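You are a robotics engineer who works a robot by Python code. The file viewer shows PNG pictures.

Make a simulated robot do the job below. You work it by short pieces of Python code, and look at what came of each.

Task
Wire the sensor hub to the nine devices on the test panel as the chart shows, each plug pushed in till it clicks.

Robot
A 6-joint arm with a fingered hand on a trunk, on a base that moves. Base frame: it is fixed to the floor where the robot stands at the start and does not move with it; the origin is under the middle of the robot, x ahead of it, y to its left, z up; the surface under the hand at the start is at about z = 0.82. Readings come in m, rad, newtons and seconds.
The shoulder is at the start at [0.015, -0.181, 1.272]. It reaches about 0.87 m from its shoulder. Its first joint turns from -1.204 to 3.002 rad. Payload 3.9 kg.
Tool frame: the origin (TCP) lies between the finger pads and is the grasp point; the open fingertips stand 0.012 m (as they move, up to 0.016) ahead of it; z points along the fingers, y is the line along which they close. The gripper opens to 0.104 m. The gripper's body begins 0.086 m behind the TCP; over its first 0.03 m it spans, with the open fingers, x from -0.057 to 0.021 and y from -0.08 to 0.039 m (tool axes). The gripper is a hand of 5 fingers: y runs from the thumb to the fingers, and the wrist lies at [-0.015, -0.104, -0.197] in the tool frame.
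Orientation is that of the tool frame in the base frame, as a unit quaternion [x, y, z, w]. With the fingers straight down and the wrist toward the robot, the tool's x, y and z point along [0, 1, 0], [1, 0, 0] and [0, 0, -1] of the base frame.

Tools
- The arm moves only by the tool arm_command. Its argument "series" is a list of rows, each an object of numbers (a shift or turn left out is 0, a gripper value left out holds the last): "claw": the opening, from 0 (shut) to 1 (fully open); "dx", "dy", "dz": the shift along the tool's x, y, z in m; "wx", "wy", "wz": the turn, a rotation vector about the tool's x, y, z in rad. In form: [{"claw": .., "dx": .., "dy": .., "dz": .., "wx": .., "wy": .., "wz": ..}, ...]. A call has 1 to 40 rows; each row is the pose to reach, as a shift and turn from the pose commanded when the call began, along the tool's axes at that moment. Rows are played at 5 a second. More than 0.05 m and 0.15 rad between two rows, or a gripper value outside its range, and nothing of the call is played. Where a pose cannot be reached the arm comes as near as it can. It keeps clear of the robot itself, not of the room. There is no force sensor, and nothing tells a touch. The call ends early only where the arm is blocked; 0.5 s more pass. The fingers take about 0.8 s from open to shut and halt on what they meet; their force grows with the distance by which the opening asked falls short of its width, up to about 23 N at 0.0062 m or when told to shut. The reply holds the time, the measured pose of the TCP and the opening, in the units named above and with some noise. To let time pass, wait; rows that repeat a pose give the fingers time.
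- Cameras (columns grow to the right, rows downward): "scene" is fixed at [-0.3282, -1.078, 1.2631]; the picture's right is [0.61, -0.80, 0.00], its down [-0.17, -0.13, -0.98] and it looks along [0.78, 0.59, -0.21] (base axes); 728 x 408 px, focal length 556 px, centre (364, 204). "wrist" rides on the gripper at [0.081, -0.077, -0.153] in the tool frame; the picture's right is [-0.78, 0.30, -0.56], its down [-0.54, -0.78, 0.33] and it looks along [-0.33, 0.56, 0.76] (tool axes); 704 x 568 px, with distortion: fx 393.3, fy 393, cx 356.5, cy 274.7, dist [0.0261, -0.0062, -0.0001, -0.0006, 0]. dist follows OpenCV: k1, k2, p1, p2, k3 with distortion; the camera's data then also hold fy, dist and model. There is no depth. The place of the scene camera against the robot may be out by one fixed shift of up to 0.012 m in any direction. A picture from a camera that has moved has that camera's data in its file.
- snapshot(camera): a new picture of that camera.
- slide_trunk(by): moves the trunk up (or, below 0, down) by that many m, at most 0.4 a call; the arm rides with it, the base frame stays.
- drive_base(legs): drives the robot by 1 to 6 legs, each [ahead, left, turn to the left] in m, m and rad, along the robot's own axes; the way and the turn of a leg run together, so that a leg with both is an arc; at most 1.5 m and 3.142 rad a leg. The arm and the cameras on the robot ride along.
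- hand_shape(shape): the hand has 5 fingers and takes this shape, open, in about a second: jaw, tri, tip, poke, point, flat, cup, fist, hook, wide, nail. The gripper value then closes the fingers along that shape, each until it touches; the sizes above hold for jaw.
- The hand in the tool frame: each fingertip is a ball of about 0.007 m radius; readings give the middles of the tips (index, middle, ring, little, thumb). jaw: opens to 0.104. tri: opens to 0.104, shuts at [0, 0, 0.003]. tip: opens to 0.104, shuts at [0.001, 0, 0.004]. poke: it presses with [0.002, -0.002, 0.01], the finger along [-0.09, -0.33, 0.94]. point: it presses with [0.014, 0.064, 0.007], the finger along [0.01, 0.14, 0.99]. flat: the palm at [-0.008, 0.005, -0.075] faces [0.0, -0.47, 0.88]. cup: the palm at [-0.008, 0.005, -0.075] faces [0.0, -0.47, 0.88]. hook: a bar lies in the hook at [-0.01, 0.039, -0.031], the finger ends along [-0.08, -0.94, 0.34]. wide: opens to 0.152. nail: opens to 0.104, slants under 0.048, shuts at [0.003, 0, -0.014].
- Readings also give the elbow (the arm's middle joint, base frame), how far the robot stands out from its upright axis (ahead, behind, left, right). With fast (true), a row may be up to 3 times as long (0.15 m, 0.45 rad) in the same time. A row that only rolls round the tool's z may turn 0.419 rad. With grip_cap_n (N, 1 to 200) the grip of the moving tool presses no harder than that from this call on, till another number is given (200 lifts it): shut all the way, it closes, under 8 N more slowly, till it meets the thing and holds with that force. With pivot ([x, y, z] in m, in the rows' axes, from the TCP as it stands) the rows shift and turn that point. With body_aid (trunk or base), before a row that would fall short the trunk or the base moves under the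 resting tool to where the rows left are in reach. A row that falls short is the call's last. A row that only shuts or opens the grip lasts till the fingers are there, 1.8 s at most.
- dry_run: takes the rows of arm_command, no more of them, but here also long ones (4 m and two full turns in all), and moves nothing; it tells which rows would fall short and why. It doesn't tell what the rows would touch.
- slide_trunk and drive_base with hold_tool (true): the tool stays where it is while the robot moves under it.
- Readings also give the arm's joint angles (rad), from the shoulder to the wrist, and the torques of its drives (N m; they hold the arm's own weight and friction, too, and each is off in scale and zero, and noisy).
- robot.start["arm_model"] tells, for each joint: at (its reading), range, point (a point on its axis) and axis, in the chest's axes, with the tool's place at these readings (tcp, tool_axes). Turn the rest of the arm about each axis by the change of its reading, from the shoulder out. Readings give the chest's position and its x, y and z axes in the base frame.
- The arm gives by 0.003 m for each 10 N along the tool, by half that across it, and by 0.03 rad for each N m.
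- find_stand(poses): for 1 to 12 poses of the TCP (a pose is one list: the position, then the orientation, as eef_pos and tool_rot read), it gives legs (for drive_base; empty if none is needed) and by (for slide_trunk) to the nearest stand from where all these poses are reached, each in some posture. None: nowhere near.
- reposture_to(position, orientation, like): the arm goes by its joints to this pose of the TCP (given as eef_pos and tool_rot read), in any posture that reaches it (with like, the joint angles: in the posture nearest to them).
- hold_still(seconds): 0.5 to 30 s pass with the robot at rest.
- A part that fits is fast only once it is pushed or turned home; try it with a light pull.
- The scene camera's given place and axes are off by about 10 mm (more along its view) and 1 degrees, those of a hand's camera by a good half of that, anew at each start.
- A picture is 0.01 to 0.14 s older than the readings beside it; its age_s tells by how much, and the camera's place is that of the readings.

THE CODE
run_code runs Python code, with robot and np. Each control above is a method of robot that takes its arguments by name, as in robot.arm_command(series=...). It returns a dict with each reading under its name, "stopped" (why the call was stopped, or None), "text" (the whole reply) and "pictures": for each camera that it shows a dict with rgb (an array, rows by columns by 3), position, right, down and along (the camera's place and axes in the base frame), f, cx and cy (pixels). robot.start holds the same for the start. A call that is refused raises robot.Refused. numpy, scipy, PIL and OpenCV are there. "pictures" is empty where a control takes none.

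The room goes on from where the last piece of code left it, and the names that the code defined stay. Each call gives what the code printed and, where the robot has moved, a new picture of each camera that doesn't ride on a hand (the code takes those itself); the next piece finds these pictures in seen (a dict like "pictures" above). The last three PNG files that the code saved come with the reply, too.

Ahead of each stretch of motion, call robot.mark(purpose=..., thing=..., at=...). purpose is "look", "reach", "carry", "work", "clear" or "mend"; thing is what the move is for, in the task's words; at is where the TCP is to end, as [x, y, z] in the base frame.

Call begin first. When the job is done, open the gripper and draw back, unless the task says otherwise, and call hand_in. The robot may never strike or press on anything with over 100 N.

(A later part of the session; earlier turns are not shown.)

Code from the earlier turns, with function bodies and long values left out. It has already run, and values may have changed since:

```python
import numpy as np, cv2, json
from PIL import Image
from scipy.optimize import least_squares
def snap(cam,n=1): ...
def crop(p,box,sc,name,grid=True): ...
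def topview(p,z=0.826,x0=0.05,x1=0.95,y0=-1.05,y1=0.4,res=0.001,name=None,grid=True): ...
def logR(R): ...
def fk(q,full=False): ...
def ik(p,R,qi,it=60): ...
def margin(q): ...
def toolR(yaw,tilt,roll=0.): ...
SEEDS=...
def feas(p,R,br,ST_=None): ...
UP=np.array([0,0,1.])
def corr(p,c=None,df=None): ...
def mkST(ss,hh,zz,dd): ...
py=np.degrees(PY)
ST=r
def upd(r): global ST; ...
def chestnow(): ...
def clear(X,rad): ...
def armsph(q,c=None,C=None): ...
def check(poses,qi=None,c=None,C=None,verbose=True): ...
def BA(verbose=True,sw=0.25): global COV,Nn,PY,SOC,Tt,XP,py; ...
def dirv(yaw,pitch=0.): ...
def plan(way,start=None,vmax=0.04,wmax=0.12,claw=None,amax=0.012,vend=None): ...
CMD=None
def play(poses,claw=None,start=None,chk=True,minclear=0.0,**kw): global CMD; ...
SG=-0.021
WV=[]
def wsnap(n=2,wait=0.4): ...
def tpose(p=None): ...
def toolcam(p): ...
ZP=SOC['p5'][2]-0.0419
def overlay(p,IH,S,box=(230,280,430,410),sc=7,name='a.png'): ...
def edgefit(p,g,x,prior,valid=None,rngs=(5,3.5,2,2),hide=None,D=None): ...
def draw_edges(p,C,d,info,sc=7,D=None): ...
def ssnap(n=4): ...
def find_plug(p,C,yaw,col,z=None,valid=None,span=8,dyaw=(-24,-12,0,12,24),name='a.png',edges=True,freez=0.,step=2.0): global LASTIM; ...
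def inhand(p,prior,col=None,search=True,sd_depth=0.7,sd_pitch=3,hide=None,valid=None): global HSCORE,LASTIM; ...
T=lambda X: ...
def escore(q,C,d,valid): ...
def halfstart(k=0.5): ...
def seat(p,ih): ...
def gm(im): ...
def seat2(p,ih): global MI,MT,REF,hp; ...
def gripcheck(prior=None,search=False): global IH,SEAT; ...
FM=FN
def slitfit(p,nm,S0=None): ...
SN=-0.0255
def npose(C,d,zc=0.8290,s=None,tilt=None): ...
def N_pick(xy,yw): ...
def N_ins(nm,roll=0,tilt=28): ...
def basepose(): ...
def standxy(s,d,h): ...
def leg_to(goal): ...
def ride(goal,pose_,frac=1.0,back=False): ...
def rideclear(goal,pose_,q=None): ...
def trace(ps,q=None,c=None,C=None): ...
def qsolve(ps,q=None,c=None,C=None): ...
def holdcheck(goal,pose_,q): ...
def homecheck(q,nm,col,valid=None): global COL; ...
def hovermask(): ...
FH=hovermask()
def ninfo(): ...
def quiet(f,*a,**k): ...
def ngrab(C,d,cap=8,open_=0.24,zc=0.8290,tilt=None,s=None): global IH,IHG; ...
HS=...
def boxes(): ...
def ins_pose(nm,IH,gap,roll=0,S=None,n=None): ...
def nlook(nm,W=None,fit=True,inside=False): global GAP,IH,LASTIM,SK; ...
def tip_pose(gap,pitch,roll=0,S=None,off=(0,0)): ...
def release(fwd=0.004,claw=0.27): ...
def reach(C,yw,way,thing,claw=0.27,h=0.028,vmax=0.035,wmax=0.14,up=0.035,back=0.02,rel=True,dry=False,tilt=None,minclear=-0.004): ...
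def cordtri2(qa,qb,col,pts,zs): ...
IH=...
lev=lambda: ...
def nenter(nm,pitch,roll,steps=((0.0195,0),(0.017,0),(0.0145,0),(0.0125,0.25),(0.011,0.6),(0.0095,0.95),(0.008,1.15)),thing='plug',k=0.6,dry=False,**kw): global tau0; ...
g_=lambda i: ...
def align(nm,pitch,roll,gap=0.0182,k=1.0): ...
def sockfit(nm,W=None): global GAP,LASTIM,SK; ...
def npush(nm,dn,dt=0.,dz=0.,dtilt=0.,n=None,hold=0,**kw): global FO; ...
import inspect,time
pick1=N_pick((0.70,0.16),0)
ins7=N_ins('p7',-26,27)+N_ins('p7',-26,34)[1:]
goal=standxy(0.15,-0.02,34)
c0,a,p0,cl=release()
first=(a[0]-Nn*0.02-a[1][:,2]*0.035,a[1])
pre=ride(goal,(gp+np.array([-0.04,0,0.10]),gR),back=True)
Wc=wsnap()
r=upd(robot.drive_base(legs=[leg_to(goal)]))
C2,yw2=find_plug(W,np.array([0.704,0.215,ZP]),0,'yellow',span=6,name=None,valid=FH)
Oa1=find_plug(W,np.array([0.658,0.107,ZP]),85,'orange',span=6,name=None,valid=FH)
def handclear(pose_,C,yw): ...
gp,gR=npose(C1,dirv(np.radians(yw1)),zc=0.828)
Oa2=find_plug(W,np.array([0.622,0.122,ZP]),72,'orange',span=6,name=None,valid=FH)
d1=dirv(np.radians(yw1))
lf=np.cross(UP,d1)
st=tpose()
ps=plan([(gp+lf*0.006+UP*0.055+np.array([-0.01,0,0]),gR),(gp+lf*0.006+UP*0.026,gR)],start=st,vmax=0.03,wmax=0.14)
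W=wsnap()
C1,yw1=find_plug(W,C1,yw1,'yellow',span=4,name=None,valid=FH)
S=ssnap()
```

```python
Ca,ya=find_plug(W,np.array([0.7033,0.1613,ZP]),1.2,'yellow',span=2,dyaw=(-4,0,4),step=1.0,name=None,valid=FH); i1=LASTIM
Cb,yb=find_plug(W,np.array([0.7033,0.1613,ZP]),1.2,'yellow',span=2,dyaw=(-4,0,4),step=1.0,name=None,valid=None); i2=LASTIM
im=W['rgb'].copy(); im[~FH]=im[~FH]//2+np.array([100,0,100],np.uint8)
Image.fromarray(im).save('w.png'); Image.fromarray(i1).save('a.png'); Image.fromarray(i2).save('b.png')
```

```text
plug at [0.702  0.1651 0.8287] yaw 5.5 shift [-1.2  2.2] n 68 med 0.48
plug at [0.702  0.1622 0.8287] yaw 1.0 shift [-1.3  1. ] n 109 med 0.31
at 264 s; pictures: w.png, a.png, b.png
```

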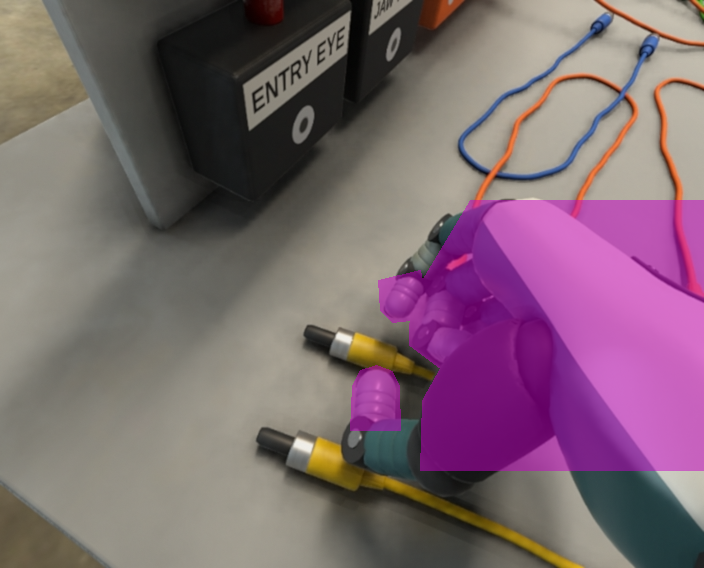

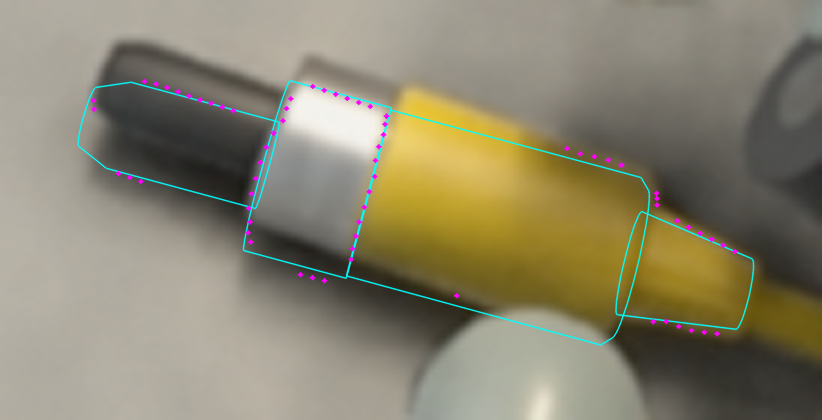

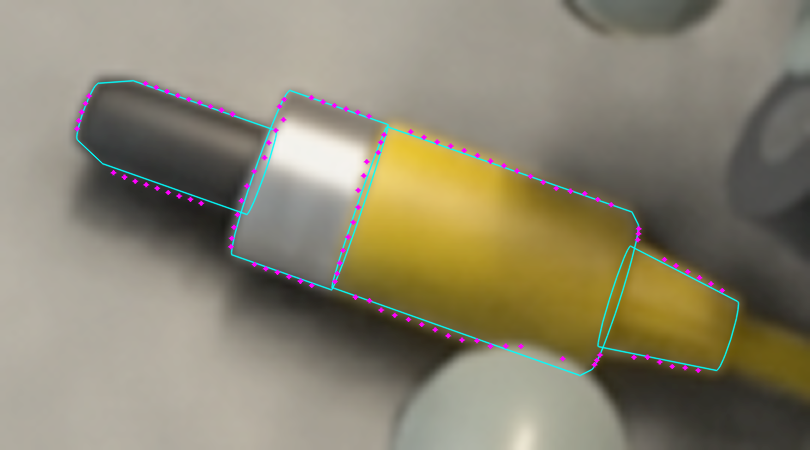

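```python
def fp2(p,C,yw,col=None,valid=None,span=3,dyaw=(-6,0,6),z=None):
    """edge fit from several starts; best by inliers"""
    global LASTIM
    z=ZP if z is None else z; q=corr(p); valid=FH if valid is None else valid; G0=np.r_[C[:2],z]+dirv(np.radians(yw))*SG
    def g(x):
        d=dirv(np.radians(x[2])); return G0+np.r_[x[:2],0]*1e-3-d*SG,d
    gs=np.arange(-span,span+.01,1.); cands=[np.array([a,b,yw+c]) for a in gs for b in gs for c in np.arange(min(dyaw),max(dyaw)+.1,2)]
    sc=np.array([escore(q,*g(x),valid) for x in cands]); best=None
    for i in np.argsort(-sc)[:6]:
        x,info=edgefit(q,g,cands[i],lambda x:[],valid,rngs=(2.5,2)); e,w,I,res=info; n=((w>0)&(np.abs(res)<0.7)).sum()
        if best is None or n>best[0]: best=(n,x,info)
    n,x,info=best; LASTIM=draw_edges(q,*g(x),info,sc=6); print('plug at',g(x)[0],'yaw %.1f'%x[2],'shift',x[:2].round(1),'inliers',n); return g(x)[0],x[2]
C1,yw1=fp2(W,np.array([0.7033,0.1613,ZP]),1.2)
def ngrab2(C,yw,off=(0.,0.),cap=8,open_=0.26,zc=0.828,tilt=None,s=None,close=True):
    """as ngrab, but comes down off[0] to the left and ends off[1] to the left"""
    global IH,IHG
    d=dirv(np.radians(yw)); lf=np.cross(UP,d); gp,gR=npose(C,d,zc=zc,tilt=tilt,s=s); st=tpose()
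    ps=plan([(gp+lf*off[0]+UP*0.012,gR),(gp+lf*off[0]+UP*0.001,gR),(gp+lf*off[1],gR)],start=st,vmax=0.012,wmax=0.06,amax=0.008,vend=0.004)
    r=quiet(play,ps,start=st,claw=open_,minclear=-0.014); f0=np.array(r['fingertips'])
    print('curled tips',(f0[1:4]*1e3).round(0).tolist(),'pos err',((np.array(r['eef_pos'])-CMD[0])*1e3).round(1))
    if not close: return wsnap(wait=0.2)
    r=upd(robot.arm_command(series=[{'claw':0.0}],grip_cap_n=cap)); W=wsnap(wait=0.2); P,R=tpose()
    print('tcp off',((P-CMD[0])*1e3).round(1))
    IH=quiet(inhand,W,(R.T@(C+lf*off[1]-P),R.T@d),sd_depth=1,sd_pitch=1.5); IHG=IH; ninfo(); print('score %.0f'%HSCORE); return W
W=ngrab2(C1,yw1,off=(0.005,0.002))
Image.fromarray(W['rgb']).save('w.png'); overlay(W,IH,SOC['p7'],box=(265,280,435,390),sc=5,name='a.png'); S=ssnap(); crop(S,(150,150,290,290),6,'s.png');
```

```text
plug at [0.7019 0.1622 0.8287] yaw 0.9 shift [-1.4  1.1] inliers 83
curled tips [[-9.0, -4.0, -47.0], [-25.0, -7.0, -56.0], [-36.0, -8.0, -62.0]] pos err [ 0.3 -1.  -0.6]
tcp off [ 0.3 -0.9  0.7]
t 267.4 plug z 0.8323 tips above plug -3.8 -3.0 tips s -25.1 y plug -3.5 tips 10.0 -14.0 level at tilt 30.7 yaw 1.0 reading 8.6
score 64
at 268 s; pictures: scene, w.png, a.png, s.png
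```

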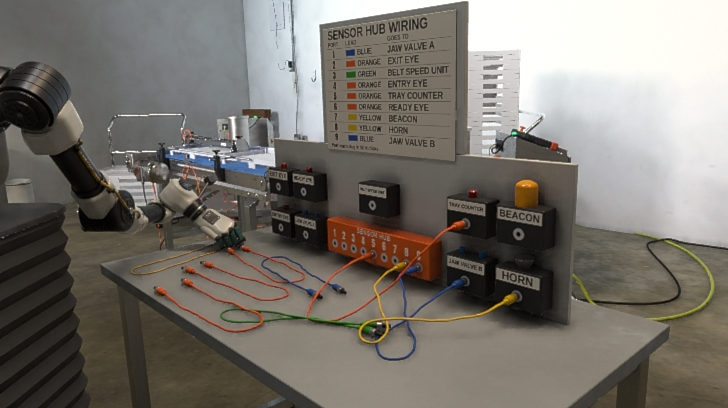

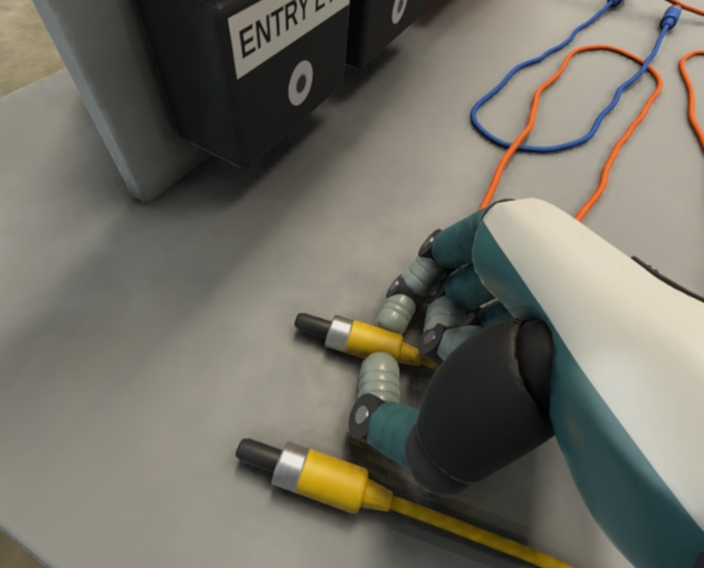

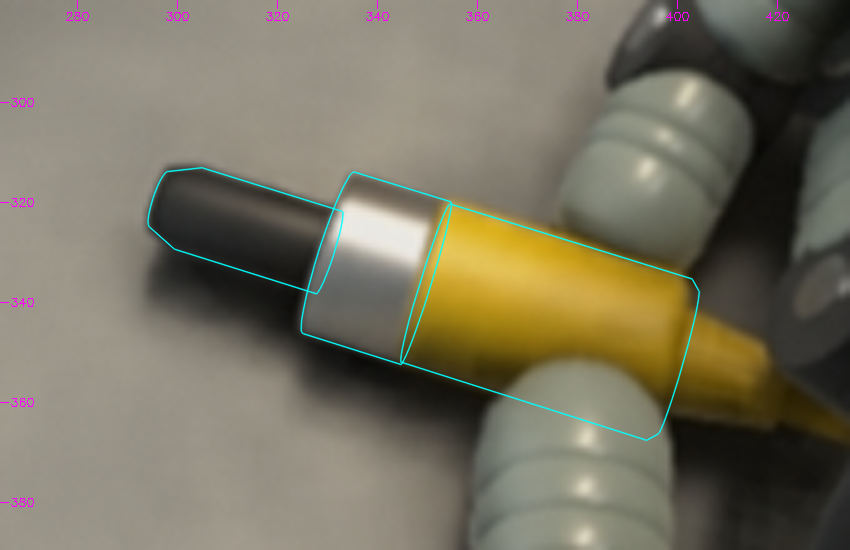

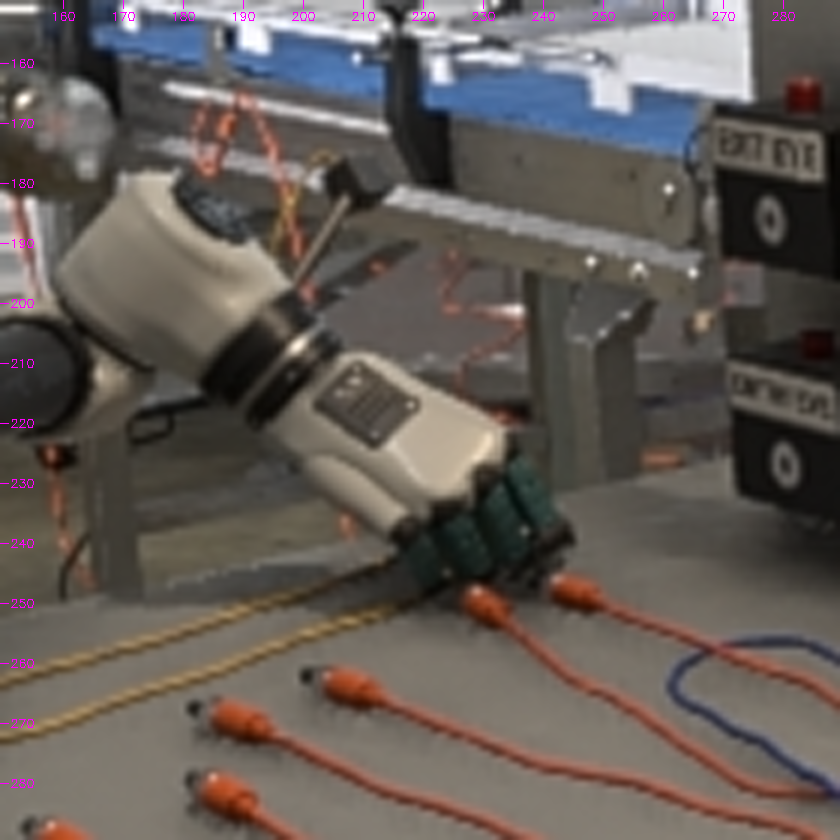

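```python
SK=SOC['p7'].copy(); ROLL=-26
c0=CMD; pre=tip_pose(0.035,-2,ROLL); pre2=tip_pose(0.075,-2,ROLL)
way=[(c0[0]+np.array([-0.005,0,0.05]),c0[1]),(np.array([0.635,0.08,0.945]),toolR(-3,27,-4)),(np.array([0.605,-0.12,0.965]),toolR(-8,27,-12)),(np.array([0.59,-0.31,0.935]),toolR(py,27,-22)),(pre2[0]+UP*0.012,pre2[1]),pre]
ps=plan(way,start=c0,vmax=0.035,wmax=0.12,amax=0.01,vend=0.008); check(ps); print(len(ps))
robot.mark(purpose='carry',thing='yellow plug for port 7',at=pre[0].tolist())
play(ps,start=c0,claw=0,grip_cap_n=12,minclear=-0.014); W=wsnap(wait=0.3); nlook('p7')
Image.fromarray(LASTIM).save('a.png'); Image.fromarray(W['rgb']).save('w.png'); S=ssnap(); topview(corr(S),x0=0.25,x1=0.9,y0=-0.8,y1=0.35,name='tv.png');
```

```text
{'err': 0.1243, 'margin': 0.0, 'sv': 0.005, 'jump': 0.26, 'clear': (-0.004, 'BELT', 10, 23), 'q': array([-1.15,  1.89,  0.  ,  1.38,  0.75, -1.12,  3.  ])}
24
NOT PLAYED {'err': 0.1243, 'margin': 0.0, 'sv': 0.005, 'jump': 0.26, 'clear': (-0.004, 'BELT', 10, 23), 'q': array([-1.15,  1.89,  0.  ,  1.38,  0.75, -1.12,  3.  ])}
Traceback (most recent call last):
  File "code193", line 6, in <module>
    play(ps,start=c0,claw=0,grip_cap_n=12,minclear=-0.014); W=wsnap(wait=0.3); nlook('p7')
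    ~~~~^^^^^^^^^^^^^^^^^^^^^^^^^^^^^^^^^^^^^^^^^^^^^^^^^^
  File "code17", line 37, in play
    if o['err']>0.002 or o['clear'][0]<minclear or o['margin']<0.03 or o['jump']>0.6: print('NOT PLAYED',o); raise RuntimeError('path')
                                                                                                             ^^^^^^^^^^^^^^^^^^^^^^^^^^
RuntimeError: path
at 268 s; pictures: none, as the robot has not moved
```

```python
print(ST['joint angles'],chestnow()[0]); print(SEEDS)
trace(ps)
Gc=mkST([0.15],[34],[-0.01],[-0.02])
for t in pick1+ins7: print(feas(*t,'dn',Gc),feas(*t,'up',Gc))
```

```text
[0.618, -0.014, 0.0, 0.859, -0.817, -1.494, 2.409] [-0.0101  0.137   1.2608]
{'up': [[-0.45, 2.18, 0, 2.0, 0.8, -0.5, 1.4], [-0.6, 2.2, 0, 1.5, 0.8, -0.5, 2.7], [-0.6, 2.2, 0, 1.5, 0.8, -0.5, -0.5], [-0.6, 2.2, 0, 1.5, 0.8, -0.5, -2.5]], 'up+': [[-0.6, 2.2, 0, 1.5, -1.0, 1.0, 0.0], [-0.6, 2.2, 0, 1.5, -1.0, 1.0, 2.0], [-0.6, 2.2, 0, 1.5, -1.0, 1.0, -2.0]], 'dn': [[0.6, 0.5, 0, 1.2, -0.3, -1.2, 1.8], [0.6, 0.5, 0, 1.2, -0.3, -1.2, 0], [0.6, 0.5, 0, 1.2, -0.3, -1.2, -1.8]]}
0 [0.681 0.164 0.824] e 0.0001 [ 0.63 -0.01  0.    0.87 -0.8  -1.51  2.39] (0.002, 'table', 4)
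1 [0.679 0.164 0.844] e 0.0000 [ 0.62 -0.01  0.    0.95 -0.8  -1.56  2.34] (0.021, 'table', 4)
2 [0.673 0.157 0.869] e 0.0000 [ 0.6  -0.01  0.    1.06 -0.81 -1.63  2.27] (0.047, 'table', 4)
3 [0.662 0.135 0.892] e 0.0000 [ 0.56  0.02  0.    1.2  -0.81 -1.71  2.2 ] (0.071, 'table', 4)
4 [0.651 0.112 0.914] e 0.0000 [ 0.53  0.04  0.    1.32 -0.81 -1.79  2.12] (0.094, 'table', 4)
5 [0.641 0.087 0.933] e 0.0000 [ 0.5   0.08  0.    1.42 -0.8  -1.86  2.06] (0.093, 'table', 16)
6 [0.633 0.059 0.945] e 0.0000 [ 0.46  0.14  0.    1.5  -0.78 -1.91  2.02] (0.088, 'table', 16)
7 [0.627 0.027 0.95 ] e 0.0000 [ 0.41  0.21  0.    1.57 -0.74 -1.95  2.  ] (0.084, 'table', 16)
8 [ 0.622 -0.007  0.954] e 0.0000 [ 0.36  0.29  0.    1.63 -0.68 -1.98  2.  ] (0.082, 'table', 16)
9 [ 0.617 -0.04   0.957] e 0.0000 [ 0.3   0.38  0.    1.68 -0.61 -2.    2.01] (0.084, 'table', 16)
10 [ 0.612 -0.074  0.96 ] e 0.0085 [ 0.23  0.48  0.    1.73 -0.52 -2.01  2.05] (0.091, 'table', 16)
11 [ 0.607 -0.107  0.962] e 0.0146 [ 0.15  0.59  0.    1.77 -0.41 -2.01  2.11] (0.103, 'table', 16)
12 [ 0.604 -0.14   0.961] e 0.0141 [ 0.06  0.7   0.    1.8  -0.29 -2.01  2.2 ] (0.114, 'READY', 0)
13 [ 0.601 -0.174  0.956] e 0.0050 [-0.05  0.83  0.    1.81 -0.15 -2.01  2.31] (0.108, 'READY', 0)
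14 [ 0.598 -0.207  0.951] e 0.0001 [-0.19  0.97  0.    1.82 -0.01 -1.98  2.45] (0.101, 'READY', 0)
15 [ 0.595 -0.241  0.946] e 0.0001 [-0.37  1.14  0.    1.83  0.18 -1.9   2.63] (0.098, 'READY', 0)
16 [ 0.593 -0.274  0.941] e 0.0045 [-0.62  1.39  0.    1.82  0.42 -1.77  2.89] (0.099, 'READY', 0)
17 [ 0.59  -0.306  0.931] e 0.0152 [-0.73  1.46  0.    1.77  0.47 -1.69  2.96] (0.096, 'boot p5', 11)
18 [ 0.588 -0.334  0.915] e 0.0057 [-0.79  1.44  0.    1.68  0.41 -1.6   2.97] (0.072, 'boot p5', 11)
19 [ 0.587 -0.36   0.893] e 0.0442 [-1.01  1.58  0.    1.62  0.51 -1.44  3.  ] (0.06, 'table', 11)
20 [ 0.587 -0.383  0.874] e 0.0793 [-1.15  1.73  0.    1.54  0.61 -1.29  3.  ] (0.045, 'boot p5', 11)
21 [ 0.602 -0.391  0.865] e 0.0998 [-1.15  1.81  0.    1.47  0.67 -1.2   3.  ] (0.027, 'boot p5', 11)
22 [ 0.617 -0.393  0.86 ] e 0.1156 [-1.15  1.87  0.    1.41  0.73 -1.15  3.  ] (0.008, 'BELT', 10)
23 [ 0.624 -0.395  0.858] e 0.1243 [-1.15  1.89  0.    1.38  0.75 -1.12  3.  ] (-0.004, 'BELT', 10)
(array([0.3973]), array([[ 0.6308, -0.0042,  0.    ,  0.8357, -0.7958, -1.4964,  2.4251]])) (array([-1.]), array([[0., 0., 0., 0., 0., 0., 0.]]))
(array([0.3949]), array([[ 0.6307, -0.0039,  0.    ,  1.0011, -0.7937, -1.6122,  2.3071]])) (array([-1.]), array([[0., 0., 0., 0., 0., 0., 0.]]))
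(array([0.5205]), array([[-0.2292,  0.9328,  0.    ,  1.1558, -0.1493, -1.3931,  2.4742]])) (array([-1.]), array([[0., 0., 0., 0., 0., 0., 0.]]))
(array([0.428]), array([[ 0.1405,  0.8385,  0.    ,  0.7597, -0.3525, -1.1943,  2.3341]])) (array([-1.]), array([[0., 0., 0., 0., 0., 0., 0.]]))
(array([0.4751]), array([[ 0.0351,  0.8494,  0.    ,  0.8272, -0.388 , -1.1443,  2.4887]])) (array([-1.]), array([[0., 0., 0., 0., 0., 0., 0.]]))
at 268 s; pictures: none, as the robot has not moved
```

```python
def ytr(R):
    """yaw, tilt, roll of a tool orientation"""
    f=lambda x:logR(toolR(*x)@R.T); return least_squares(f,[py,27,0.]).x
def search_path(mk,x0,sd,start,n=150,seed=0,minc=0.02,wreg=0.02,skip=(2,3),q=None,c=None,C=None,**kw):
    """random search over via-point parameters"""
    rng=np.random.default_rng(seed); x0=np.array(x0,float); sd=np.array(sd,float)
    if c is None: c,C=chestnow()
    qi=np.array(ST['joint angles']) if q is None else q
    def cost(x):
        ps=plan(mk(x),start=start,**kw); qq=qi; J=0; mm=9; sv=9; cl=9; dq=0; mj=0
        for k,(p,R) in enumerate(ps):
            qn,e=ik(C.T@(p-c),C.T@R,qq); dq+=np.abs(qn-qq).max(); mj=max(mj,np.abs(qn-qq).max()); qq=qn; J+=100*e; mm=min(mm,margin(qq))
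            pc,Rc,pts,axs=fk(qq,True); sv=min(sv,np.linalg.svd(np.r_[np.cross(axs,pc-pts).T,0.3*axs.T],compute_uv=False)[-1])
            if skip[0]<=k<len(ps)-skip[1]: cl=min(cl,clear(*armsph(qq,c,C))[0])
        return J+10*max(0,0.18-mm)+40*max(0,0.05-sv)+60*max(0,minc-cl)+0.15*dq+2*max(0,mj-0.2)+wreg*(((x-x0)/sd)**2).sum()
    x=x0.copy(); f=cost(x); s=1.0
    for i in range(n):
        y=x+s*sd*rng.normal(size=len(x))*(rng.random(len(x))<0.5); g=cost(y)
        if g<f: x,f=y,g
        if i%(n//4)==n//4-1: s*=0.6
    ps=plan(mk(x),start=start,**kw); print('cost %.2f'%f,x.round(3),len(ps),'rows'); check(ps,qi=qi,c=c,C=C); return ps,x
pre2=tip_pose(0.055,-2,ROLL)
mk=lambda x:[(c0[0]+np.array([-0.002,0,0.045]),c0[1]),(np.array([x[0],0.05,x[1]]),toolR(x[2],x[3],x[4])),(np.array([x[5],-0.14,x[6]]),toolR(x[7],x[8],x[9])),(np.array([x[10],-0.33,x[11]]),toolR(x[12],x[13],x[14])),(pre2[0]+UP*0.008,pre2[1]),pre]
t0=time.time()
ps,x=search_path(mk,[0.68,0.935,-3,27,-8, 0.66,0.945,-8,27,-18, 0.635,0.915,-10,27,-24],[.015,.008,4,4,6]*3,c0,n=160,vmax=0.035,wmax=0.12,amax=0.01,vend=0.008); print(time.time()-t0); trace(ps)
```

```text
cost 0.32 [  0.687   0.931  -1.785  24.876 -10.162   0.664   0.939  -6.58   26.222 -18.351   0.646   0.917 -10.054  27.774 -25.521] 23 rows
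{'err': 0.0001, 'margin': 0.18, 'sv': 0.058, 'jump': 0.09, 'clear': (0.002, 'table', 4, 0), 'q': array([-0.19,  0.92,  0.  ,  1.1 , -0.19, -1.35,  2.49])}
17.71357798576355
0 [0.681 0.164 0.824] e 0.0001 [ 0.63 -0.01  0.    0.87 -0.8  -1.51  2.39] (0.002, 'table', 4)
1 [0.68  0.164 0.843] e 0.0000 [ 0.62 -0.01  0.    0.94 -0.8  -1.55  2.35] (0.021, 'table', 4)
2 [0.68  0.153 0.866] e 0.0000 [ 0.62  0.01  0.    1.02 -0.8  -1.61  2.28] (0.045, 'table', 4)
3 [0.682 0.125 0.884] e 0.0000 [ 0.61  0.05  0.    1.08 -0.8  -1.67  2.21] (0.064, 'table', 4)
4 [0.684 0.096 0.902] e 0.0000 [ 0.6   0.1   0.    1.13 -0.79 -1.72  2.14] (0.079, 'ENTRY', 9)
5 [0.685 0.067 0.918] e 0.0000 [ 0.59  0.15  0.    1.18 -0.79 -1.76  2.08] (0.072, 'ENTRY', 9)
6 [0.684 0.036 0.928] e 0.0000 [ 0.56  0.2   0.    1.23 -0.77 -1.79  2.03] (0.068, 'EXIT', 0)
7 [0.681 0.003 0.933] e 0.0000 [ 0.52  0.26  0.    1.28 -0.74 -1.8   2.01] (0.063, 'EXIT', 0)
8 [ 0.677 -0.03   0.934] e 0.0000 [ 0.46  0.33  0.    1.33 -0.7  -1.81  2.01] (0.06, 'EXIT', 0)
9 [ 0.673 -0.063  0.936] e 0.0000 [ 0.41  0.4   0.    1.37 -0.65 -1.82  2.01] (0.057, 'EXIT', 0)
10 [ 0.669 -0.097  0.937] e 0.0000 [ 0.35  0.47  0.    1.41 -0.59 -1.82  2.03] (0.054, 'EXIT', 0)
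11 [ 0.665 -0.13   0.938] e 0.0000 [ 0.29  0.55  0.    1.43 -0.53 -1.82  2.05] (0.05, 'READY', 0)
12 [ 0.662 -0.164  0.936] e 0.0000 [ 0.22  0.63  0.    1.44 -0.46 -1.81  2.09] (0.046, 'READY', 0)
13 [ 0.658 -0.197  0.933] e 0.0000 [ 0.15  0.71  0.    1.44 -0.39 -1.78  2.15] (0.041, 'READY', 0)
14 [ 0.655 -0.23   0.929] e 0.0000 [ 0.07  0.78  0.    1.43 -0.32 -1.75  2.2 ] (0.038, 'READY', 0)
15 [ 0.652 -0.264  0.925] e 0.0000 [-0.    0.85  0.    1.41 -0.25 -1.71  2.26] (0.042, 'READY', 0)
16 [ 0.649 -0.297  0.921] e 0.0000 [-0.07  0.92  0.    1.38 -0.19 -1.65  2.32] (0.048, 'BELT', 9)
17 [ 0.642 -0.328  0.913] e 0.0000 [-0.15  0.96  0.    1.34 -0.14 -1.6   2.38] (0.043, 'boot p5', 11)
18 [ 0.63  -0.353  0.898] e 0.0000 [-0.24  0.99  0.    1.32 -0.1  -1.54  2.46] (0.027, 'boot p5', 11)
19 [ 0.616 -0.374  0.88 ] e 0.0000 [-0.31  1.    0.    1.29 -0.09 -1.48  2.53] (0.031, 'boot p5', 11)
20 [ 0.607 -0.389  0.867] e 0.0000 [-0.34  0.99  0.    1.25 -0.1  -1.43  2.56] (0.037, 'boot p8', 9)
21 [ 0.617 -0.393  0.861] e 0.0000 [-0.25  0.95  0.    1.16 -0.16 -1.38  2.52] (0.024, 'boot p8', 9)
22 [ 0.624 -0.395  0.858] e 0.0000 [-0.19  0.92  0.    1.1  -0.19 -1.35  2.49] (0.017, 'boot p8', 9)
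at 268 s; pictures: none, as the robot has not moved
```

```python
def plugclear(ps,IH_=None):
    I=IH if IH_ is None else IH_; return min((clear(np.array([p+R@(I[0]+I[1]*s) for s in (0.013,-0.005,-0.038)]),np.array([0.004,0.007,0.004]))+(k,) for k,(p,R) in enumerate(ps) if k>1))
print(plugclear(ps))
robot.mark(purpose='carry',thing='yellow plug for port 7',at=pre[0].tolist())
play(ps,start=c0,claw=0,grip_cap_n=12,minclear=-0.014); W=wsnap(wait=0.3); nlook('p7')
Image.fromarray(LASTIM).save('a.png'); Image.fromarray(W['rgb']).save('w.png'); S=ssnap(); topview(corr(S),x0=0.25,x1=0.9,y0=-0.8,y1=0.35,name='tv.png');
```

```text
(0.012, 'hub', 0, 17)
t 273.1 pos [ 0.6256 -0.3939  0.8597] err mm [1.6 0.9 1.5] mrad [-2. -3. -2.] gap 0.0061
t 273.1 plug z 0.8708 tips above plug 0.3 0.5 tips s -26.1 y plug -3.6 tips 9.6 -14.2 level at tilt 19.4 yaw -2.2 reading 6.1
rings ['p6', 'p7'] score 75 socket - model [0.5 0.5 0.1]
collar (n,t,z) mm [-30.34   0.3    4.53] tip [-14.59   0.61   7.31] yaw,pitch deg [1.11 9.98]
at 274 s; pictures: scene, a.png, w.png, tv.png
```

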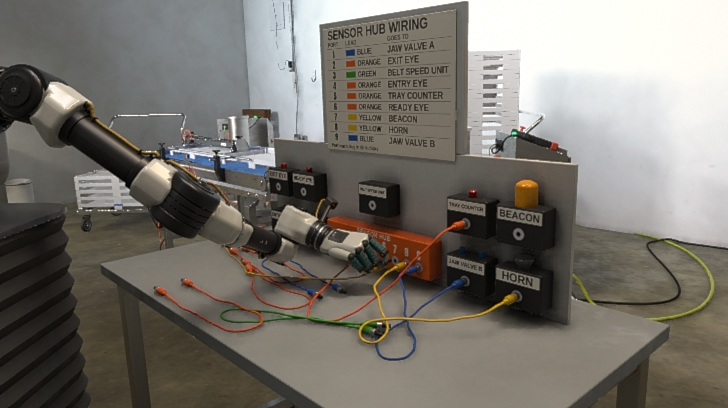

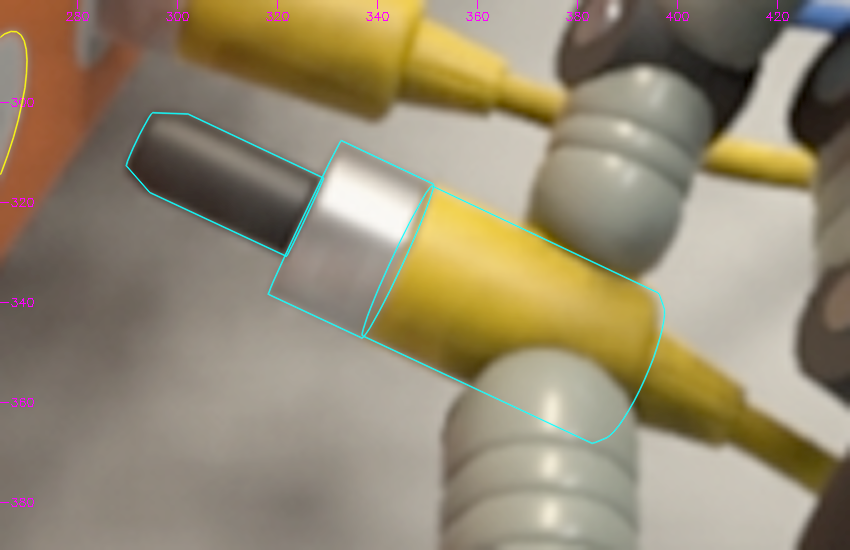

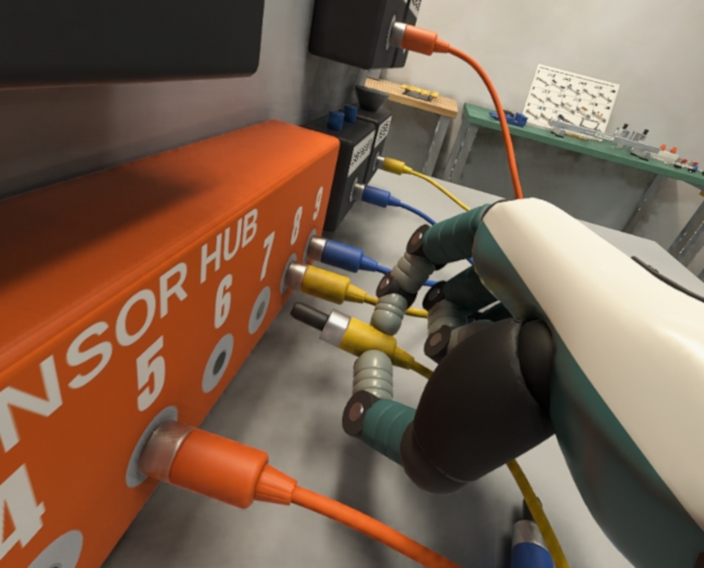

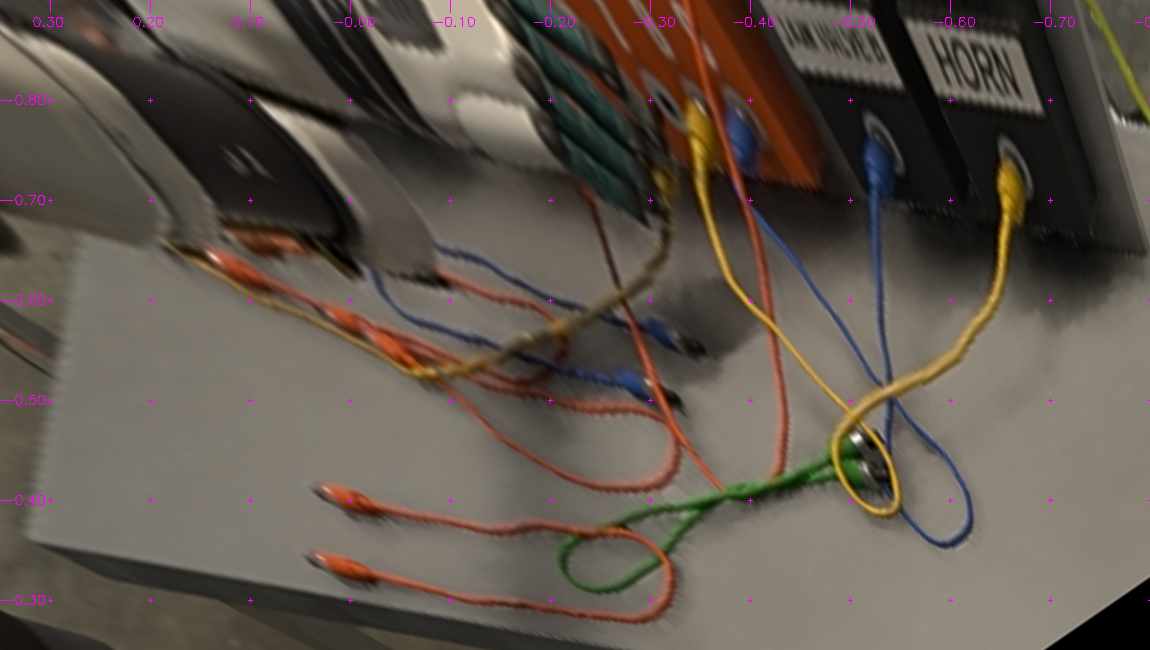

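```python
PITCH=7
st=halfstart(1.0); tg=tip_pose(0.0205,PITCH,ROLL); ps=plan([tg],start=st,vmax=0.005,amax=0.005)+[tg]; check(ps)
robot.mark(purpose='carry',thing='yellow plug for port 7',at=tg[0].tolist())
quiet(play,ps,start=st,minclear=-0.003); W=wsnap(n=4,wait=0.2); nlook('p7'); Image.fromarray(LASTIM).save('a.png')
print(nenter('p7',PITCH,ROLL,steps=((0.0172,0),(0.0155,0),(0.0135,0),(0.0115,0.3),(0.0095,0.9)),dry=True))
```

```text
{'err': 0.0, 'margin': 0.55, 'sv': 0.064, 'jump': 0.03, 'clear': (0.005, 'boot p8', 9, 2), 'q': array([-0.12,  0.91,  0.  ,  1.03, -0.21, -1.3 ,  2.39])}
t 275.3 plug z 0.8652 tips above plug 1.4 1.6 tips s -26.1 y plug -3.2 tips 9.6 -14.2 level at tilt 19.5 yaw -2.3 reading 6.1
rings ['p6', 'p7'] score 67 socket - model [-1.4  0.5 -0.4]
collar (n,t,z) mm [-19.78  -2.82  -2.23] tip [-3.89 -2.01 -0.51] yaw,pitch deg [2.89 6.14]
[(0.005, 'boot p8', 9, 0), (0.004, 'boot p8', 9, 0), (0.004, 'boot p8', 9, 0), (0.005, 'plug p8', 9, 0), (0.006, 'plug p8', 9, 0)]
at 276 s; pictures: scene, a.png
```

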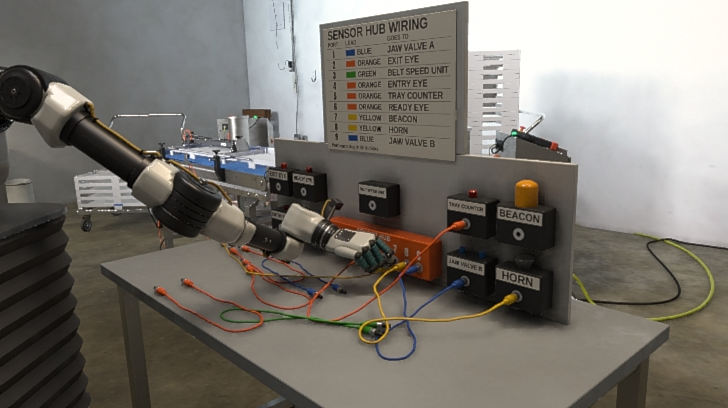

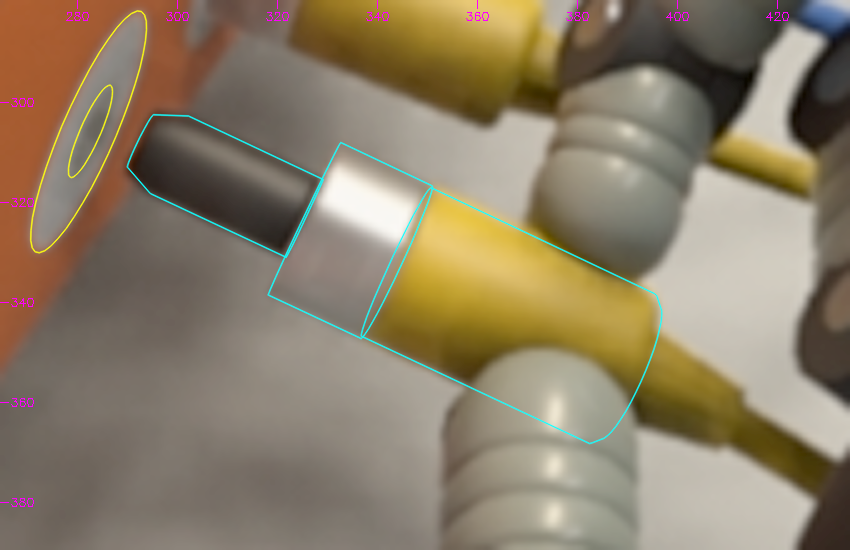

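```python
S=snap('scene',8); crop(S,(365,240,425,285),14,'s.png');
for k in range(3):
    W=wsnap(n=4,wait=0.1); nlook('p7')
```

```text
t 275.3 plug z 0.8638 tips above plug 2.6 2.7 tips s -25.0 y plug -3.6 tips 9.6 -14.2 level at tilt 25.6 yaw -9.7 reading 6.1
rings ['p6', 'p7'] score 73 socket - model [-1.4  0.5 -0.4]
collar (n,t,z) mm [-20.96  -7.33  -4.77] tip [-5.1  -9.16 -3.77] yaw,pitch deg [-6.57  3.6 ]
t 275.3 plug z 0.8638 tips above plug 2.7 2.8 tips s -25.0 y plug -3.6 tips 9.6 -14.2 level at tilt 25.6 yaw -9.8 reading 6.1
rings ['p6', 'p7'] score 73 socket - model [-1.3  0.5 -0.4]
collar (n,t,z) mm [-20.94  -7.38  -4.78] tip [-5.08 -9.24 -3.78] yaw,pitch deg [-6.64  3.59]
t 275.3 plug z 0.8638 tips above plug 2.7 2.8 tips s -25.0 y plug -3.6 tips 9.6 -14.2 level at tilt 25.6 yaw -9.8 reading 6.1
rings ['p6', 'p7'] score 72 socket - model [-1.3  0.5 -0.4]
collar (n,t,z) mm [-20.95  -7.38  -4.76] tip [-5.09 -9.22 -3.75] yaw,pitch deg [-6.61  3.62]
at 280 s; pictures: s.png
```

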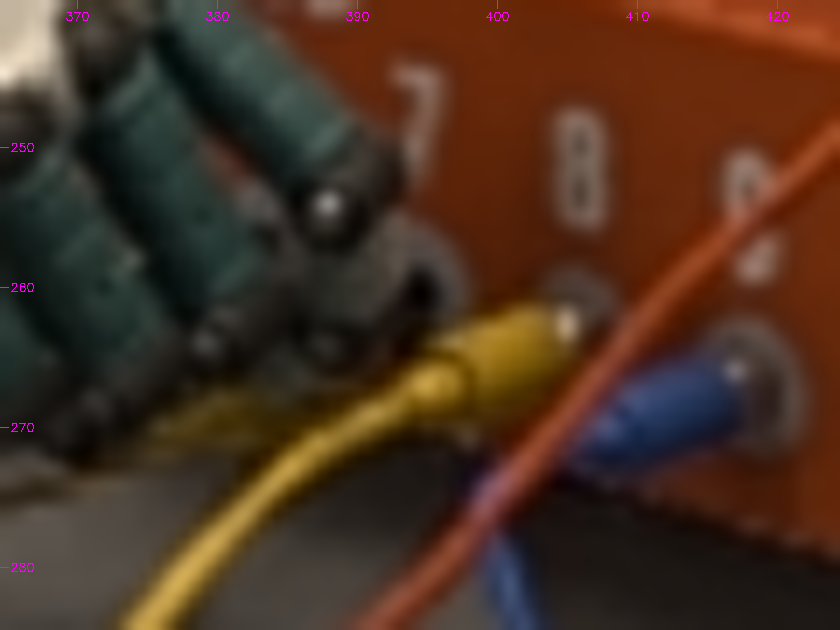

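```python
def profile(W,prior,angs=(-15,-10,-5,0,5,10,15,20),sd_depth=1.0,show=(0,10)):
    q=toolcam(W); C0,d0=prior; G0=C0+d0*SN; vv=G0-q['position']; vv-=d0*(vv@d0); vv/=np.linalg.norm(vv); a=np.cross(d0,vv); ims=[]; x=np.zeros(4)
    for an in angs:
        def g(x):
            d=d0+a*np.radians(x[3])+vv*np.tan(np.radians(an)); d/=np.linalg.norm(d); return G0+(d0*x[0]+a*x[1]+vv*x[2])*1e-3-d*SN,d
        x,info=edgefit(q,g,np.zeros(4),lambda x:[x[2]/sd_depth],FM,rngs=(3,2,2)); e,w,I,res=info; C,d=g(x)
        print(an,x.round(1),'level tilt %.1f yaw %.1f'%(np.degrees(np.arcsin(d[2])),np.degrees(-d[1])),'score %.1f'%(w*np.exp(-0.5*(res/0.5)**2)).sum(),{int(k):round(float(np.median(res[(I==k)&(w>0)])),2) for k in np.unique(I[w>0])})
        if an in show: ims.append(draw_edges(q,C,d,info,sc=8))
    return ims
print([ (i,w['st']['time_s']) for i,w in enumerate(WV)][-10:])
Wg=[w for w in WV if abs(w['st']['time_s']-267.4)<0.2][-1]
print('grasp'); i0=profile(Wg,IHG,show=(0,))
dd=np.array([np.cos(np.radians(19.4)),0.038,np.sin(np.radians(19.4))]); dd/=np.linalg.norm(dd); G0=np.array([0.0035,-0.0033,-0.0135]); IHa=(G0-dd*SN,dd)
print('now'); i1=profile(WV[-1],IHa,show=(0,10))
Image.fromarray(i0[0]).save('g.png'); Image.fromarray(i1[0]).save('a.png'); Image.fromarray(i1[1]).save('b.png')
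```

```text
[(121, 257.6), (122, 260.5), (123, 263.0), (124, 264.3), (125, 267.4), (126, 273.1), (127, 275.3), (128, 275.3), (129, 275.3), (130, 275.3)]
grasp
-15 [-0.4  0.   0.4  0.2] level tilt 17.0 yaw 7.4 score 40.2 {0: -0.07, 1: -0.12, 2: -0.5, 3: 0.84, 4: 0.08, 5: 0.34, 6: 0.26, 7: -0.43, 8: 0.01, 10: 0.18, 12: 1.18}
-10 [ 1.1 -0.1  1.3  0.3] level tilt 21.7 yaw 5.4 score 52.2 {0: 0.01, 1: -0.44, 2: -0.37, 3: 0.47, 4: 0.08, 5: -0.15, 6: 0.47, 7: -1.15, 10: -0.27, 12: -0.01, 14: 0.66}
-5 [ 0.7  0.1  3.6 -0.3] level tilt 26.1 yaw 2.8 score 56.6 {0: 0.0, 1: -0.99, 2: 0.05, 3: 0.02, 4: 0.6, 5: -0.21, 6: 1.13, 7: -0.27, 8: -0.82, 10: -0.05, 12: 0.1, 14: 0.54}
0 [-0.  0. -0.  0.] level tilt 30.7 yaw 1.0 score 64.0 {0: 0.05, 1: -0.88, 2: -0.18, 3: 0.17, 4: 0.18, 5: -0.09, 6: 0.1, 7: -0.04, 8: -0.07, 10: -0.06, 12: 0.02}
5 [-0.3 -0.  -1.9  0.1] level tilt 35.3 yaw -1.1 score 54.8 {0: 0.14, 1: -0.91, 2: -0.21, 3: 0.12, 4: 0.1, 5: -0.07, 6: -0.34, 7: 0.12, 8: 1.28, 10: -0.03, 12: -0.1}
10 [-0.5 -0.1 -2.8  0.1] level tilt 39.8 yaw -3.2 score 48.5 {0: 0.23, 1: -1.01, 2: -0.11, 3: 0.01, 4: 0.02, 5: -0.11, 6: -0.54, 7: 0.28, 8: 1.18, 10: -0.06, 12: -0.21}
15 [-0.3 -0.  -0.7 -0.1] level tilt 44.0 yaw -5.5 score 46.5 {0: 0.2, 1: -1.47, 2: 0.06, 3: -0.5, 4: 0.26, 5: -0.57, 6: -0.28, 7: 0.14, 10: -0.08, 12: -0.26, 14: 0.54}
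20 [-0.5 -0.  -3.9 -0. ] level tilt 48.3 yaw -7.5 score 45.0 {0: 0.31, 1: -1.35, 2: -0.02, 3: -0.36, 4: 0.03, 5: -0.27, 6: -0.49, 7: 0.46, 10: -0.11, 12: -0.14, 14: 0.15}
now
-15 [ 1.2  0.8  6.8 -1.6] level tilt 5.2 yaw 3.0 score 29.6 {0: -0.21, 2: 0.84, 3: 1.15, 4: 0.43, 5: 0.22, 6: -0.35, 8: -0.11, 10: -0.49, 12: -2.82}
-10 [ 0.9  0.8  7.6 -1.9] level tilt 9.6 yaw 0.5 score 33.8 {0: -0.24, 3: 1.17, 4: 0.63, 5: -0.05, 6: -0.23, 8: -0.01, 10: 0.03, 12: 1.18, 14: -0.14}
-5 [ 0.7  0.6  4.5 -1.4] level tilt 14.3 yaw -1.3 score 26.4 {0: -0.1, 2: 0.72, 3: 1.19, 4: 0.02, 5: -0.09, 6: -1.24, 8: -0.09, 10: -0.47, 12: 0.39}
0 [ 1.   0.9  8.6 -2.4] level tilt 18.3 yaw -4.3 score 35.9 {0: -0.19, 1: 1.47, 3: 0.65, 4: 0.99, 5: -0.17, 6: -0.08, 8: -0.17, 10: 0.64, 12: 0.5, 14: -1.54}
5 [ 1.1  1.   7.5 -2.6] level tilt 22.6 yaw -6.7 score 45.0 {0: -0.28, 1: 1.34, 3: 0.54, 4: 0.87, 5: -0.12, 6: -0.04, 8: -0.07, 10: 0.31, 12: 0.02, 14: -1.64}
10 [ 1.1  0.7  2.2 -1.9] level tilt 27.3 yaw -8.2 score 45.7 {0: -0.19, 1: 1.55, 3: 0.79, 4: 0.04, 5: -0.11, 8: 0.03, 10: 0.01, 12: -0.05, 14: 0.11}
15 [ 1.   1.2  0.8 -4.2] level tilt 30.5 yaw -12.1 score 59.5 {0: -1.85, 1: -0.11, 2: 0.36, 3: -0.06, 4: 0.23, 5: -0.04, 6: -0.15, 7: 0.36, 10: -0.16, 12: -0.16, 14: 0.54}
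20 [ 1.   1.2 -0.2 -4.1] level tilt 34.8 yaw -14.0 score 55.8 {0: -1.65, 1: -0.07, 2: 0.5, 3: -0.07, 4: 0.25, 5: -0.01, 6: -0.21, 7: 0.42, 10: 0.11, 12: -0.04, 14: 0.13}
at 280 s; pictures: g.png, a.png, b.png
```

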